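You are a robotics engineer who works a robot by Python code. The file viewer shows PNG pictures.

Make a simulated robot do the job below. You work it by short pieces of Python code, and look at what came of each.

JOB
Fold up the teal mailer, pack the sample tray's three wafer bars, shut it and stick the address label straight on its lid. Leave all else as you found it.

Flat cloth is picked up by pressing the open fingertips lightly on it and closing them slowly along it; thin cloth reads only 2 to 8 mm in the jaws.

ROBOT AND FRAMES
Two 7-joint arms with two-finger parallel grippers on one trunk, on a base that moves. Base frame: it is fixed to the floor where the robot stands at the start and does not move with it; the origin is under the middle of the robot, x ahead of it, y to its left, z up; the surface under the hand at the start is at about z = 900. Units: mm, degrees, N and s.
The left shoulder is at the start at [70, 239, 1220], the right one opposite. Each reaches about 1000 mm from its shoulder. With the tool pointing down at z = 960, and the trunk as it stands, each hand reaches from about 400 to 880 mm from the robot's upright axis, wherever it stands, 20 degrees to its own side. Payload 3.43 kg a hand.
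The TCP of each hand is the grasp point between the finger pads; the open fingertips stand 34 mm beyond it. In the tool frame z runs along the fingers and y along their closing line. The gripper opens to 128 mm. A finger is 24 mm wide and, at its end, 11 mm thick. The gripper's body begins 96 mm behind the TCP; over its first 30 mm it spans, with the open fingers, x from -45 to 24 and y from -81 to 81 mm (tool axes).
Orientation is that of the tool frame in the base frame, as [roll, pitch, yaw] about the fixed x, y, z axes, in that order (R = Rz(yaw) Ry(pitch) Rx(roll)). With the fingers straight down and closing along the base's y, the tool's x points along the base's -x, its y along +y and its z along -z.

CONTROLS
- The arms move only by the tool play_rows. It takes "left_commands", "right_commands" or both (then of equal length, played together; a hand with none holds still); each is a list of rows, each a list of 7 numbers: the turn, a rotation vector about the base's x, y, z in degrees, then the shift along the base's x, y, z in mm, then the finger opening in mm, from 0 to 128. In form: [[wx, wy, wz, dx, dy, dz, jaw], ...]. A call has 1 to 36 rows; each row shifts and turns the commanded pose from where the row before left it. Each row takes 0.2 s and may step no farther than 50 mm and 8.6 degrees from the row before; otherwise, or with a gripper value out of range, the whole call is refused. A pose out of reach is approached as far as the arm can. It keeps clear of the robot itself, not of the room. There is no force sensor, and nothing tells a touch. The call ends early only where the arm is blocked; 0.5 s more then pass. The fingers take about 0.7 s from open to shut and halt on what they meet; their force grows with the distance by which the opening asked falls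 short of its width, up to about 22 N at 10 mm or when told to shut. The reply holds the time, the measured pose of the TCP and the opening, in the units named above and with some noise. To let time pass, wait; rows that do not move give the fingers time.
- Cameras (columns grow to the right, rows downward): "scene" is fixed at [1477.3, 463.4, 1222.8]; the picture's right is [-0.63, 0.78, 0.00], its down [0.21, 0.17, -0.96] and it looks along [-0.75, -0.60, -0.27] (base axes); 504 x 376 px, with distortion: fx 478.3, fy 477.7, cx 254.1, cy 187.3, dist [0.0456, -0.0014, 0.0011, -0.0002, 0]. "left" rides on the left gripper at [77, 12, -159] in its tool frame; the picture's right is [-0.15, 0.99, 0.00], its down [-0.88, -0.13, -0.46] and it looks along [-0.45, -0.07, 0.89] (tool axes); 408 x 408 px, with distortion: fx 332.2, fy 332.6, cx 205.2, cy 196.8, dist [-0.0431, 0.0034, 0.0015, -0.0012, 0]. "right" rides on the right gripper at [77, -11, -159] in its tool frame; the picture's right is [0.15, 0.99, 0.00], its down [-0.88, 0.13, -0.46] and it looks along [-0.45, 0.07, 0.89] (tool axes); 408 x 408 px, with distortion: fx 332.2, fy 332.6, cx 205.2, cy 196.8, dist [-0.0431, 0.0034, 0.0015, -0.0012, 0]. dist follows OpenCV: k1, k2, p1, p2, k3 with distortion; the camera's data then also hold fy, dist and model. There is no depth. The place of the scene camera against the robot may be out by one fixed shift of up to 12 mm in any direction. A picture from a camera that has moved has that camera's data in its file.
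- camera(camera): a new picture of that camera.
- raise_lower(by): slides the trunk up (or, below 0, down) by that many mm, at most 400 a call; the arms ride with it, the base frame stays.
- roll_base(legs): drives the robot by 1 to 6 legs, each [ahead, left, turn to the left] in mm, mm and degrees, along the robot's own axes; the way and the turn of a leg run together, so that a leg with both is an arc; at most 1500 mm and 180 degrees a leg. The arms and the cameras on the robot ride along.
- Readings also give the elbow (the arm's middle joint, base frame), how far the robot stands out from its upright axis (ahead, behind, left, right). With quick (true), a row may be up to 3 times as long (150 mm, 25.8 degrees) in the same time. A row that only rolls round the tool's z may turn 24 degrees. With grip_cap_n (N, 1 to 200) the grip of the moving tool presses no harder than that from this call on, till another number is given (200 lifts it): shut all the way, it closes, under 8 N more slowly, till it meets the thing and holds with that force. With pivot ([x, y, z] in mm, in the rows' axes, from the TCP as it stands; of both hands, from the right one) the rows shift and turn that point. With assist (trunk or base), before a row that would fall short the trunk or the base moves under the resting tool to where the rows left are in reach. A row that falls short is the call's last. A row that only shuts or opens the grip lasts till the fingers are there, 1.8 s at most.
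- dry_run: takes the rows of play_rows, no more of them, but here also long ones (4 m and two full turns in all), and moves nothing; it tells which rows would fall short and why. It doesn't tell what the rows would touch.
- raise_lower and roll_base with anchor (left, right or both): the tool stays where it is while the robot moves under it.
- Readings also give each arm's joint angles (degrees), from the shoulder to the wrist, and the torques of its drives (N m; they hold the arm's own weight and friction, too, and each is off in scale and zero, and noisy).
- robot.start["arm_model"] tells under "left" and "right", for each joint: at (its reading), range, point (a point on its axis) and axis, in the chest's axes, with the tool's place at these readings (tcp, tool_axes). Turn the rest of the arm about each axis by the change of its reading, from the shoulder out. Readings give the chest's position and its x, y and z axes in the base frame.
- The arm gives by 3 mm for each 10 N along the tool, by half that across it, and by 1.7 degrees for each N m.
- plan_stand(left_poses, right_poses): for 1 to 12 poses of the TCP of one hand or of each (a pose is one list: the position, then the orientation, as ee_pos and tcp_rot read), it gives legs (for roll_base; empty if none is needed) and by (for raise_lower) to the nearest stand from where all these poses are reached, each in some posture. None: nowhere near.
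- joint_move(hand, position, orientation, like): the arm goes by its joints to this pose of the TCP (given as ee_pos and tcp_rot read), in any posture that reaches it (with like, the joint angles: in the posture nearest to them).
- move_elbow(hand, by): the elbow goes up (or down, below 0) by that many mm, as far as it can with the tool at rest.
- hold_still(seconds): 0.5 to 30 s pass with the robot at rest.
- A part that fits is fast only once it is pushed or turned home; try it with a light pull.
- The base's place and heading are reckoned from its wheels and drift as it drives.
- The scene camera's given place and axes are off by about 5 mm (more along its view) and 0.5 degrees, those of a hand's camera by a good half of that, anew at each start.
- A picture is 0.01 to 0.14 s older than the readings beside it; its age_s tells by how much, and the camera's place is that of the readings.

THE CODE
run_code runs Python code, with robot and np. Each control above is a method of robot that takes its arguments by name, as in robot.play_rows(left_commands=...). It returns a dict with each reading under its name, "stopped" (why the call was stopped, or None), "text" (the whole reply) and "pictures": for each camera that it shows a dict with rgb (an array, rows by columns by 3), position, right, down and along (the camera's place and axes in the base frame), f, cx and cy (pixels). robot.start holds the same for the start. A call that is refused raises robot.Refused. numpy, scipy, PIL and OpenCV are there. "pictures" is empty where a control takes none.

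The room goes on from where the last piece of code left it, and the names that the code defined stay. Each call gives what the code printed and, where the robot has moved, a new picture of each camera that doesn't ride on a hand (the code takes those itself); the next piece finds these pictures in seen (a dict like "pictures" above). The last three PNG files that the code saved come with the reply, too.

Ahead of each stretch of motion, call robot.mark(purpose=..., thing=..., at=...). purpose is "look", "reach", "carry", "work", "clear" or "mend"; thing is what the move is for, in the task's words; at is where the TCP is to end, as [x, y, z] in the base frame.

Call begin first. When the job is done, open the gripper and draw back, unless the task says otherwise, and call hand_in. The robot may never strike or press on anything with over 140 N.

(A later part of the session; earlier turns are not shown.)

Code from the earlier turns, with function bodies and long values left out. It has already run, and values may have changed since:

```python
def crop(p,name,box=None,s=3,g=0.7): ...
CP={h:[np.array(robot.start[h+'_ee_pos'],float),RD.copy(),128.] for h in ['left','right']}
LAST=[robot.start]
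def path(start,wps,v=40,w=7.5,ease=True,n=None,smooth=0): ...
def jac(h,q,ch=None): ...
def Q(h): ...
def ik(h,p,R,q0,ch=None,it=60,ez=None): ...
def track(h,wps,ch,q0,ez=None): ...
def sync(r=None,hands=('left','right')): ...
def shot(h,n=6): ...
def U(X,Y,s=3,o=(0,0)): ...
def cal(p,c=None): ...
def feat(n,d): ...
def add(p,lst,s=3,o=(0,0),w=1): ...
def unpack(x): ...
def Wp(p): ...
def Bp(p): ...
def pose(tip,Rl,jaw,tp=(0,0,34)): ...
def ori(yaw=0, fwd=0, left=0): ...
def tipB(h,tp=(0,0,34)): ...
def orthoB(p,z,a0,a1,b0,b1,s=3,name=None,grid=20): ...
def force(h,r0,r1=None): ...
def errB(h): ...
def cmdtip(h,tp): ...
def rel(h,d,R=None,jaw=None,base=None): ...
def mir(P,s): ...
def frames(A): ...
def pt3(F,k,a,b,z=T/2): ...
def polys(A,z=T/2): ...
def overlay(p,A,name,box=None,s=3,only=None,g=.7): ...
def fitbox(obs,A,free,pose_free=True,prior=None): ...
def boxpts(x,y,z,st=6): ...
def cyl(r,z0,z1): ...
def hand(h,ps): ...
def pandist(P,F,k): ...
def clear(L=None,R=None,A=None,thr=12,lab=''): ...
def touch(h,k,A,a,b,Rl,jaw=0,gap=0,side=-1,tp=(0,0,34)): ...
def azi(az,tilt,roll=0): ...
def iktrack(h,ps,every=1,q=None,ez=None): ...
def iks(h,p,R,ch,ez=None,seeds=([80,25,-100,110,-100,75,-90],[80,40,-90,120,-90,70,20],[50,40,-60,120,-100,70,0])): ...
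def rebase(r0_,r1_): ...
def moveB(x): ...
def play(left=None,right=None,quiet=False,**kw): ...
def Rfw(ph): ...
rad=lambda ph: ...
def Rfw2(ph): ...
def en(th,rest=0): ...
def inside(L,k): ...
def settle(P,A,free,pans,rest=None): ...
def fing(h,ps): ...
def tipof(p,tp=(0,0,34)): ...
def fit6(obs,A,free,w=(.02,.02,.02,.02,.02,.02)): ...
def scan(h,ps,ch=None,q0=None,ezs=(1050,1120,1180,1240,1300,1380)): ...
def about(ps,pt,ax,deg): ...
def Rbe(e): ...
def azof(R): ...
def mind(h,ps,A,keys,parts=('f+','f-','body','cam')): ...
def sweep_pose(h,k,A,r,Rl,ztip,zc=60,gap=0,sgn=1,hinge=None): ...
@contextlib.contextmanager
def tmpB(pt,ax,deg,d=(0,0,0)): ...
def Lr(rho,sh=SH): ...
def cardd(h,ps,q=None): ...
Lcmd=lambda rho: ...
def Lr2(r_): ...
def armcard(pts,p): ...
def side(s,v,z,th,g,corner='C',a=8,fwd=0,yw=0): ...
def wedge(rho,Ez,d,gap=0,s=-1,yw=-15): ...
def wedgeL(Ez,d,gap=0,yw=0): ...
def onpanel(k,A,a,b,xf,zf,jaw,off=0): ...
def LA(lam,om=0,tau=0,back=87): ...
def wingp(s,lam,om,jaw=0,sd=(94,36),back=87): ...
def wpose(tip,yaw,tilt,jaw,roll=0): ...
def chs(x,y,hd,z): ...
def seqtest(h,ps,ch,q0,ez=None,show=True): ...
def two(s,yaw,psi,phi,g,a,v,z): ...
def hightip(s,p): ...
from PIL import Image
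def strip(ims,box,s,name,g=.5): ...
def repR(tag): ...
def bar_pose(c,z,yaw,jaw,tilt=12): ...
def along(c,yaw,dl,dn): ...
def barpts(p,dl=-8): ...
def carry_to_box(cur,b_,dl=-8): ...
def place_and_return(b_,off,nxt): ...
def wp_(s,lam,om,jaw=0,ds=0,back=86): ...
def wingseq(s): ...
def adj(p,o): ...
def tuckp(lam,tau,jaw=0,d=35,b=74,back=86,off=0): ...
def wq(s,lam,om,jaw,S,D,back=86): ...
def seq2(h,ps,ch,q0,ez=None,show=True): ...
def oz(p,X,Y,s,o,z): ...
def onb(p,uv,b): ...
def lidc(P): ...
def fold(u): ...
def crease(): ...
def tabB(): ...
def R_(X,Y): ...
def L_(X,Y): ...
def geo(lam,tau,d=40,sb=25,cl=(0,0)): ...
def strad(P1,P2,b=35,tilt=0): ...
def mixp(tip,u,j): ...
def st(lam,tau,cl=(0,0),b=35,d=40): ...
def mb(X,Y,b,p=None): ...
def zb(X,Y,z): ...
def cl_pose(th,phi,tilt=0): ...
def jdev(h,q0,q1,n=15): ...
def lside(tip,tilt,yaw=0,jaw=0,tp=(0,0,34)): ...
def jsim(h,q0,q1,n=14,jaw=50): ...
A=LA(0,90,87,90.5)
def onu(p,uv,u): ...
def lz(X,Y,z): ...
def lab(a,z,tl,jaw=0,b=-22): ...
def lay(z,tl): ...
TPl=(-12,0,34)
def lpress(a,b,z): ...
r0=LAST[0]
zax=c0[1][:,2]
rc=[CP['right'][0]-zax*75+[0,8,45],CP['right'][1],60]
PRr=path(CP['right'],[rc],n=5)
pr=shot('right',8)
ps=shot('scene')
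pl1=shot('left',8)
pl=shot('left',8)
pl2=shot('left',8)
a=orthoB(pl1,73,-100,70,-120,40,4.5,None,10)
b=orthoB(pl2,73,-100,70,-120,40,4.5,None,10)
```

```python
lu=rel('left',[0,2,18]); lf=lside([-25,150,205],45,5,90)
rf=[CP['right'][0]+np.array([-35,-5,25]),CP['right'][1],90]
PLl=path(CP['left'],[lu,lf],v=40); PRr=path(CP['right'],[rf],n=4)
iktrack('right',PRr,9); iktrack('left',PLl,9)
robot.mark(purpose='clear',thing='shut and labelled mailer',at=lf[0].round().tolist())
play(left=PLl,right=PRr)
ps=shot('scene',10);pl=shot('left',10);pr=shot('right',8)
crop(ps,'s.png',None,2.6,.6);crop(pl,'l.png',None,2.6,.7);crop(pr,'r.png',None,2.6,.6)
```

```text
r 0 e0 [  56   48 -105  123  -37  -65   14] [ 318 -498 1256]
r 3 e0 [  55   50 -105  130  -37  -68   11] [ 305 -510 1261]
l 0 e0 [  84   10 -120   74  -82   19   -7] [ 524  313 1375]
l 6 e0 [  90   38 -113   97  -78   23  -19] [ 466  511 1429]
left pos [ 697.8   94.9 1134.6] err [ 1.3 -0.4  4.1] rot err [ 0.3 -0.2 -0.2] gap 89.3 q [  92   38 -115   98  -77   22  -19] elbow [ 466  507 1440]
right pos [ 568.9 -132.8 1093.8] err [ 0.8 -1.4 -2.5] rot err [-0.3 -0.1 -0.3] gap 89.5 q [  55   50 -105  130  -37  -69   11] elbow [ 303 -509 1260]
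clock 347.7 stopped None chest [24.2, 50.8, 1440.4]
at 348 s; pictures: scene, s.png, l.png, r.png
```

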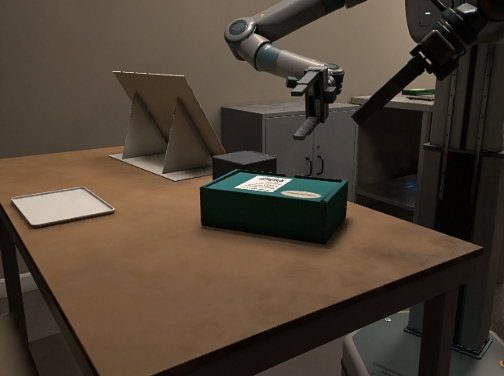

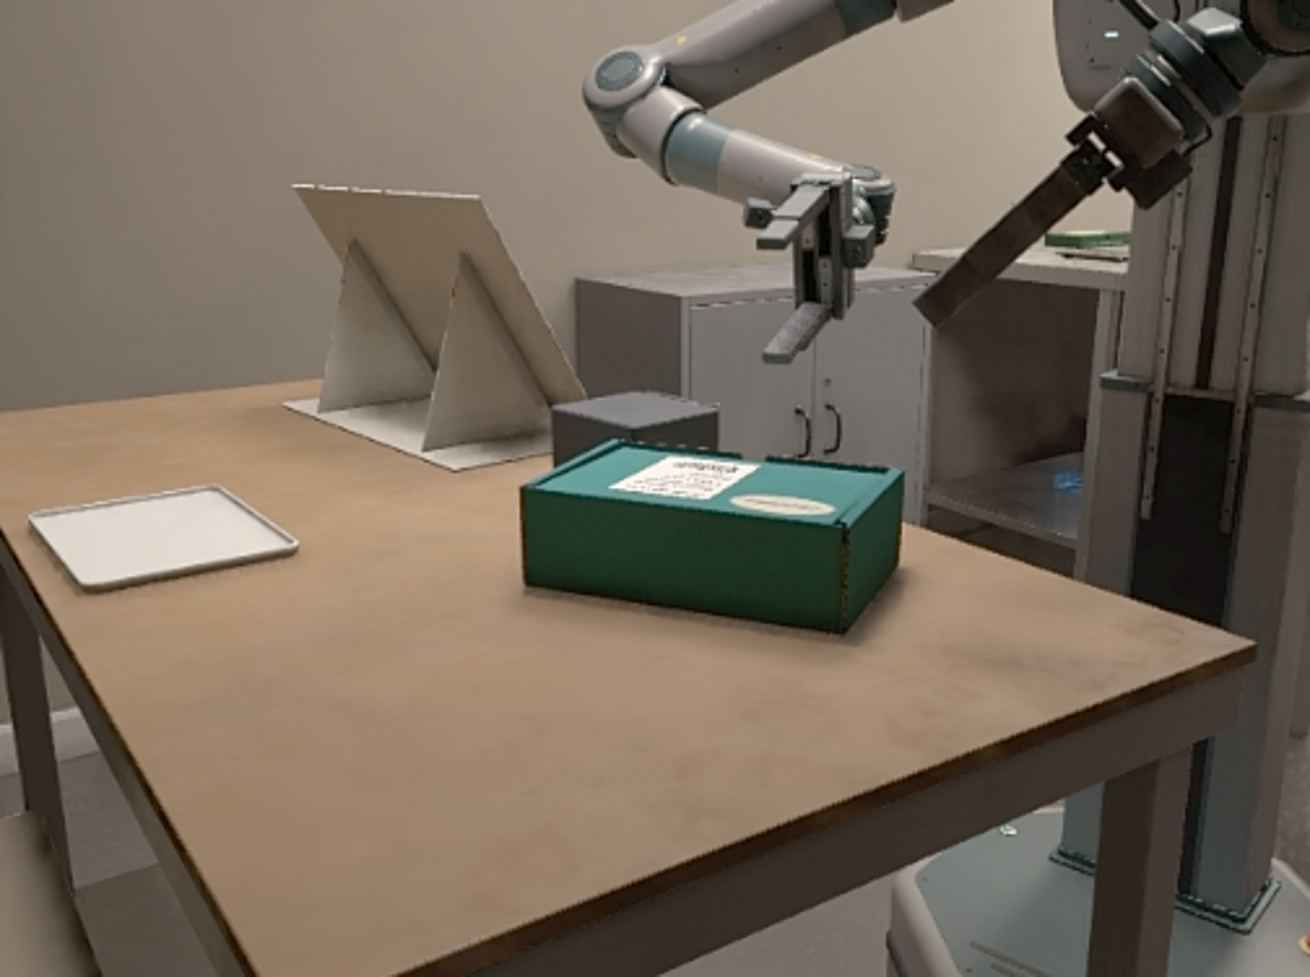

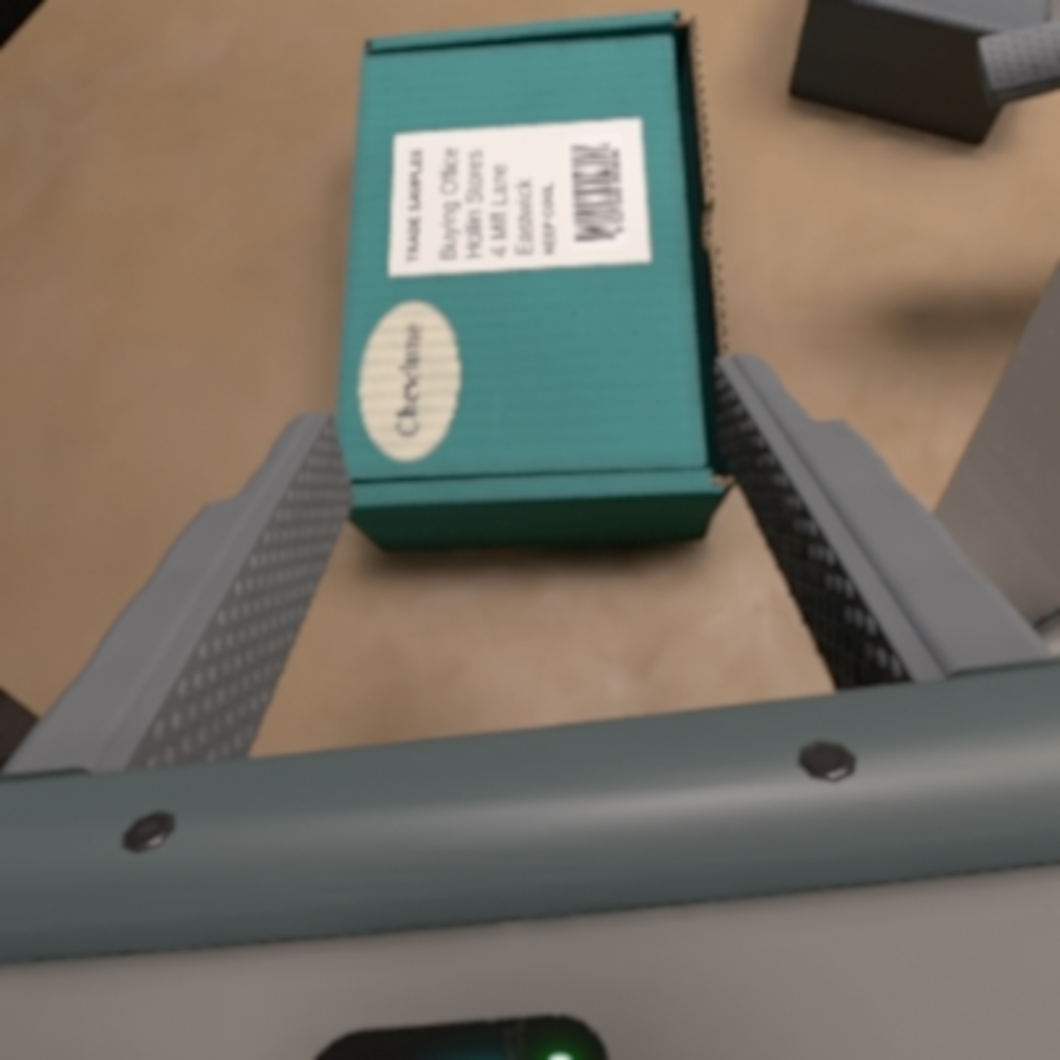

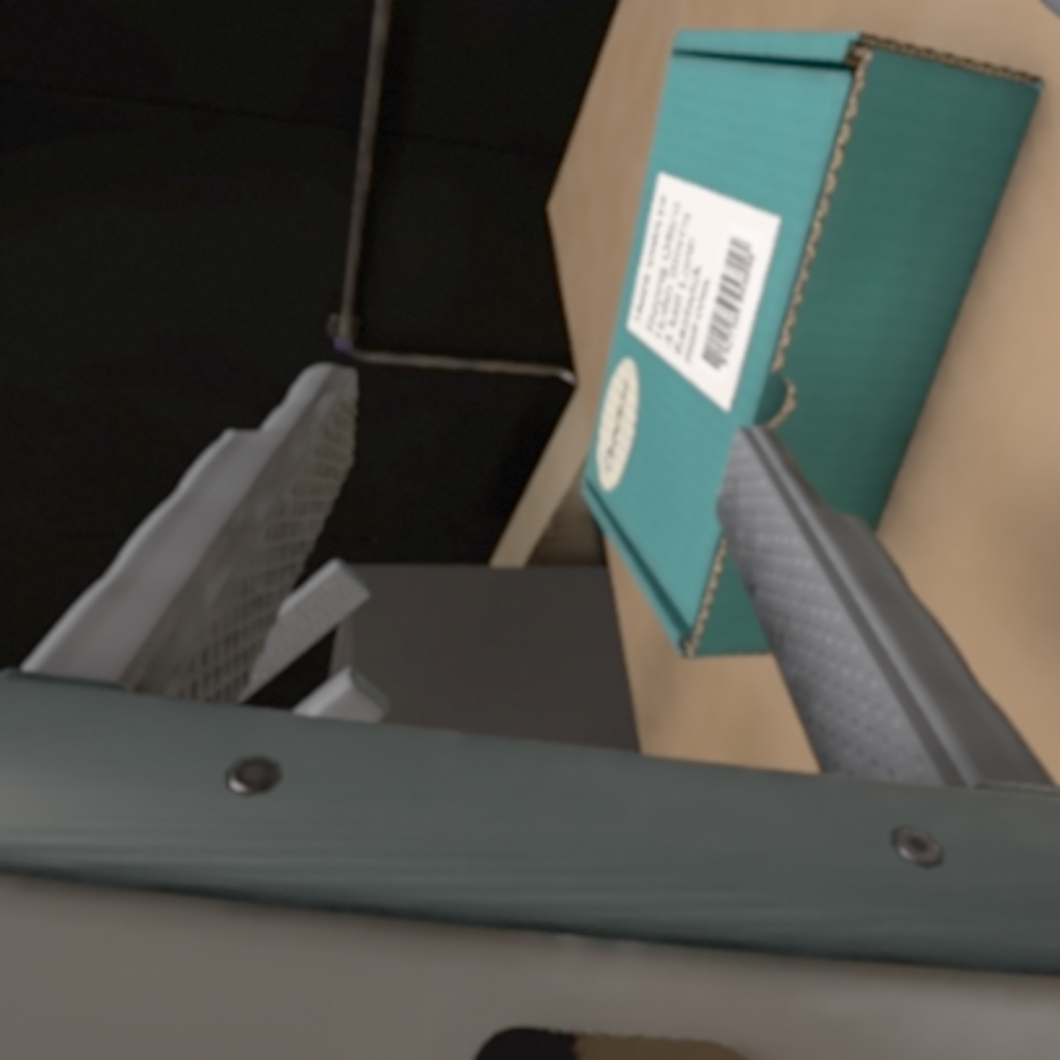

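```python
r=robot.hold_still(seconds=5); LAST[0]=r
pl3=shot('left',12);ps3=shot('scene',10)
print('change left cam',np.abs(pl3['rgb']-pl['rgb']).mean().round(2))
def lid_pt(X,Y):
    z=75.
    for _ in range(4):
        p=oz(pl3,X,Y,2.6,(0,0),901.5+z)[0]; z=77.3-(67-p[0])*0.04
    return p
Lc=[lid_pt(*x) for x in((395,133),(388,276),(651,260),(640,117))]; print(np.round(Lc,1))
lidF=[lid_pt(673,35),lid_pt(708,465)]; lidB=[lid_pt(365,52),lid_pt(339,400)]
an=lambda p,q:np.degrees(np.arctan2(-(q[0]-p[0]),q[1]-p[1]))
print('label ends',an(Lc[0],Lc[1]).round(1),an(Lc[3],Lc[2]).round(1),'lid front/back',an(*lidF).round(1),an(*lidB).round(1))
s0=robot.start['pictures']['scene']
a=np.array(crop(s0,None,(0,50,504,300),2.4,.6));b=np.array(crop(ps3,None,(0,50,504,300),2.4,.6))
Image.fromarray(np.vstack([a,b])).save('cmp.png')
orthoB(pl3,75,-110,90,-135,135,4.5,'o.png',20)
```

```text
change left cam 1.42
[[ 47.3 -62.2  76.5]
 [ 47.6  15.5  76.5]
 [-67.6  14.1  71.9]
 [-67.4 -63.2  71.9]]
label ends -0.3 0.2 lid front/back -0.4 -0.7
at 353 s; pictures: scene, cmp.png, o.png
```

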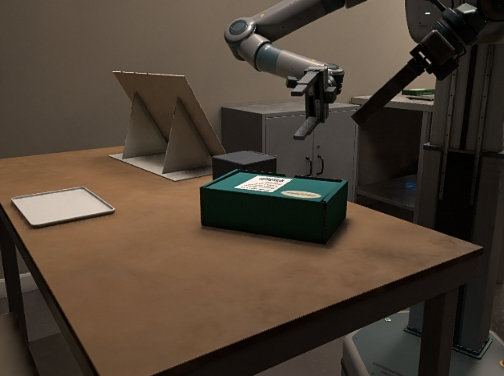

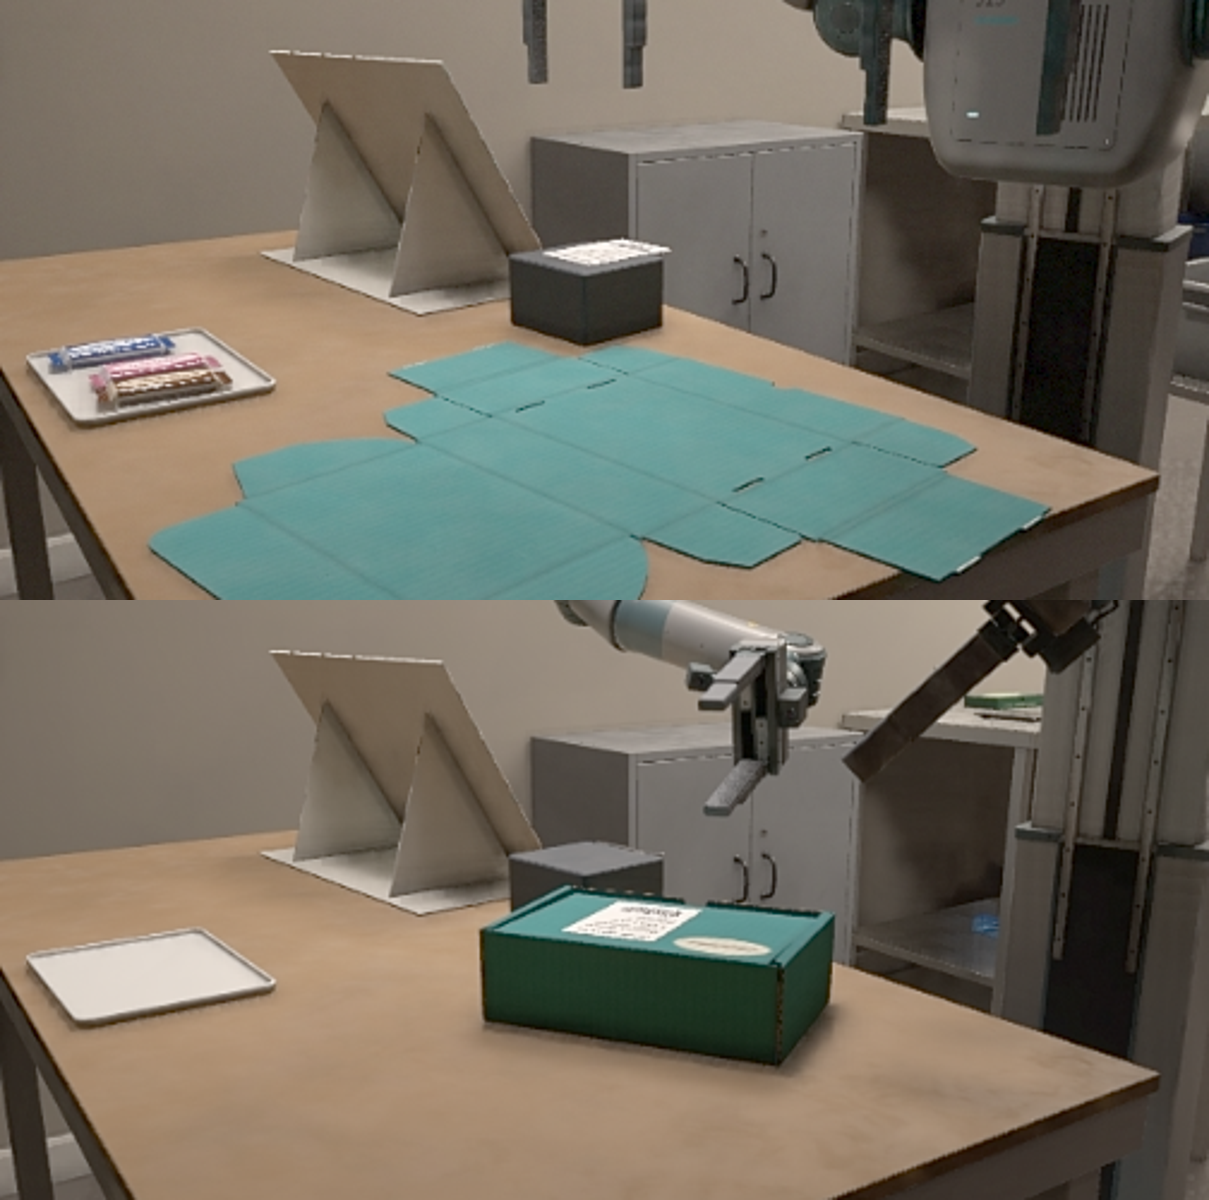

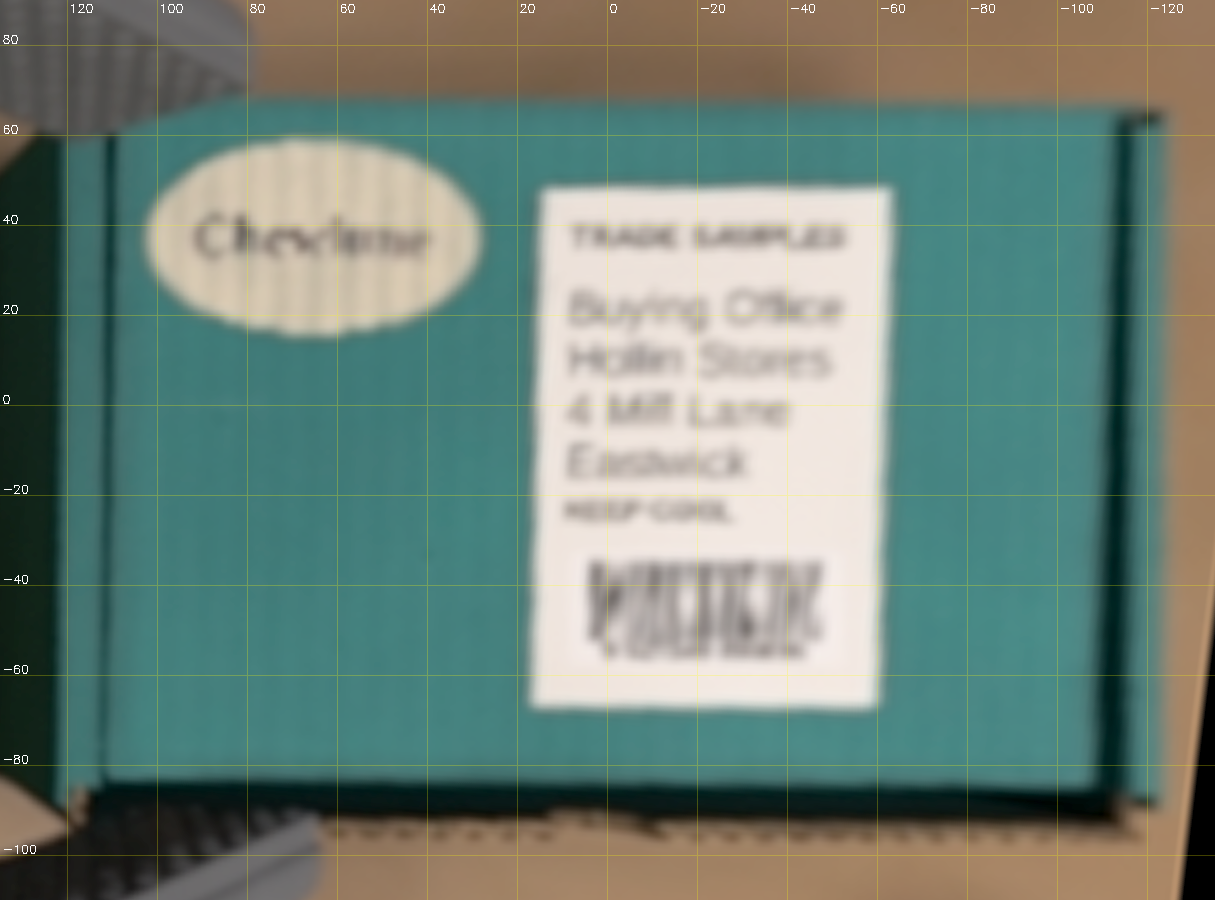

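Request:
hand_in()

```text
Handed in.
```

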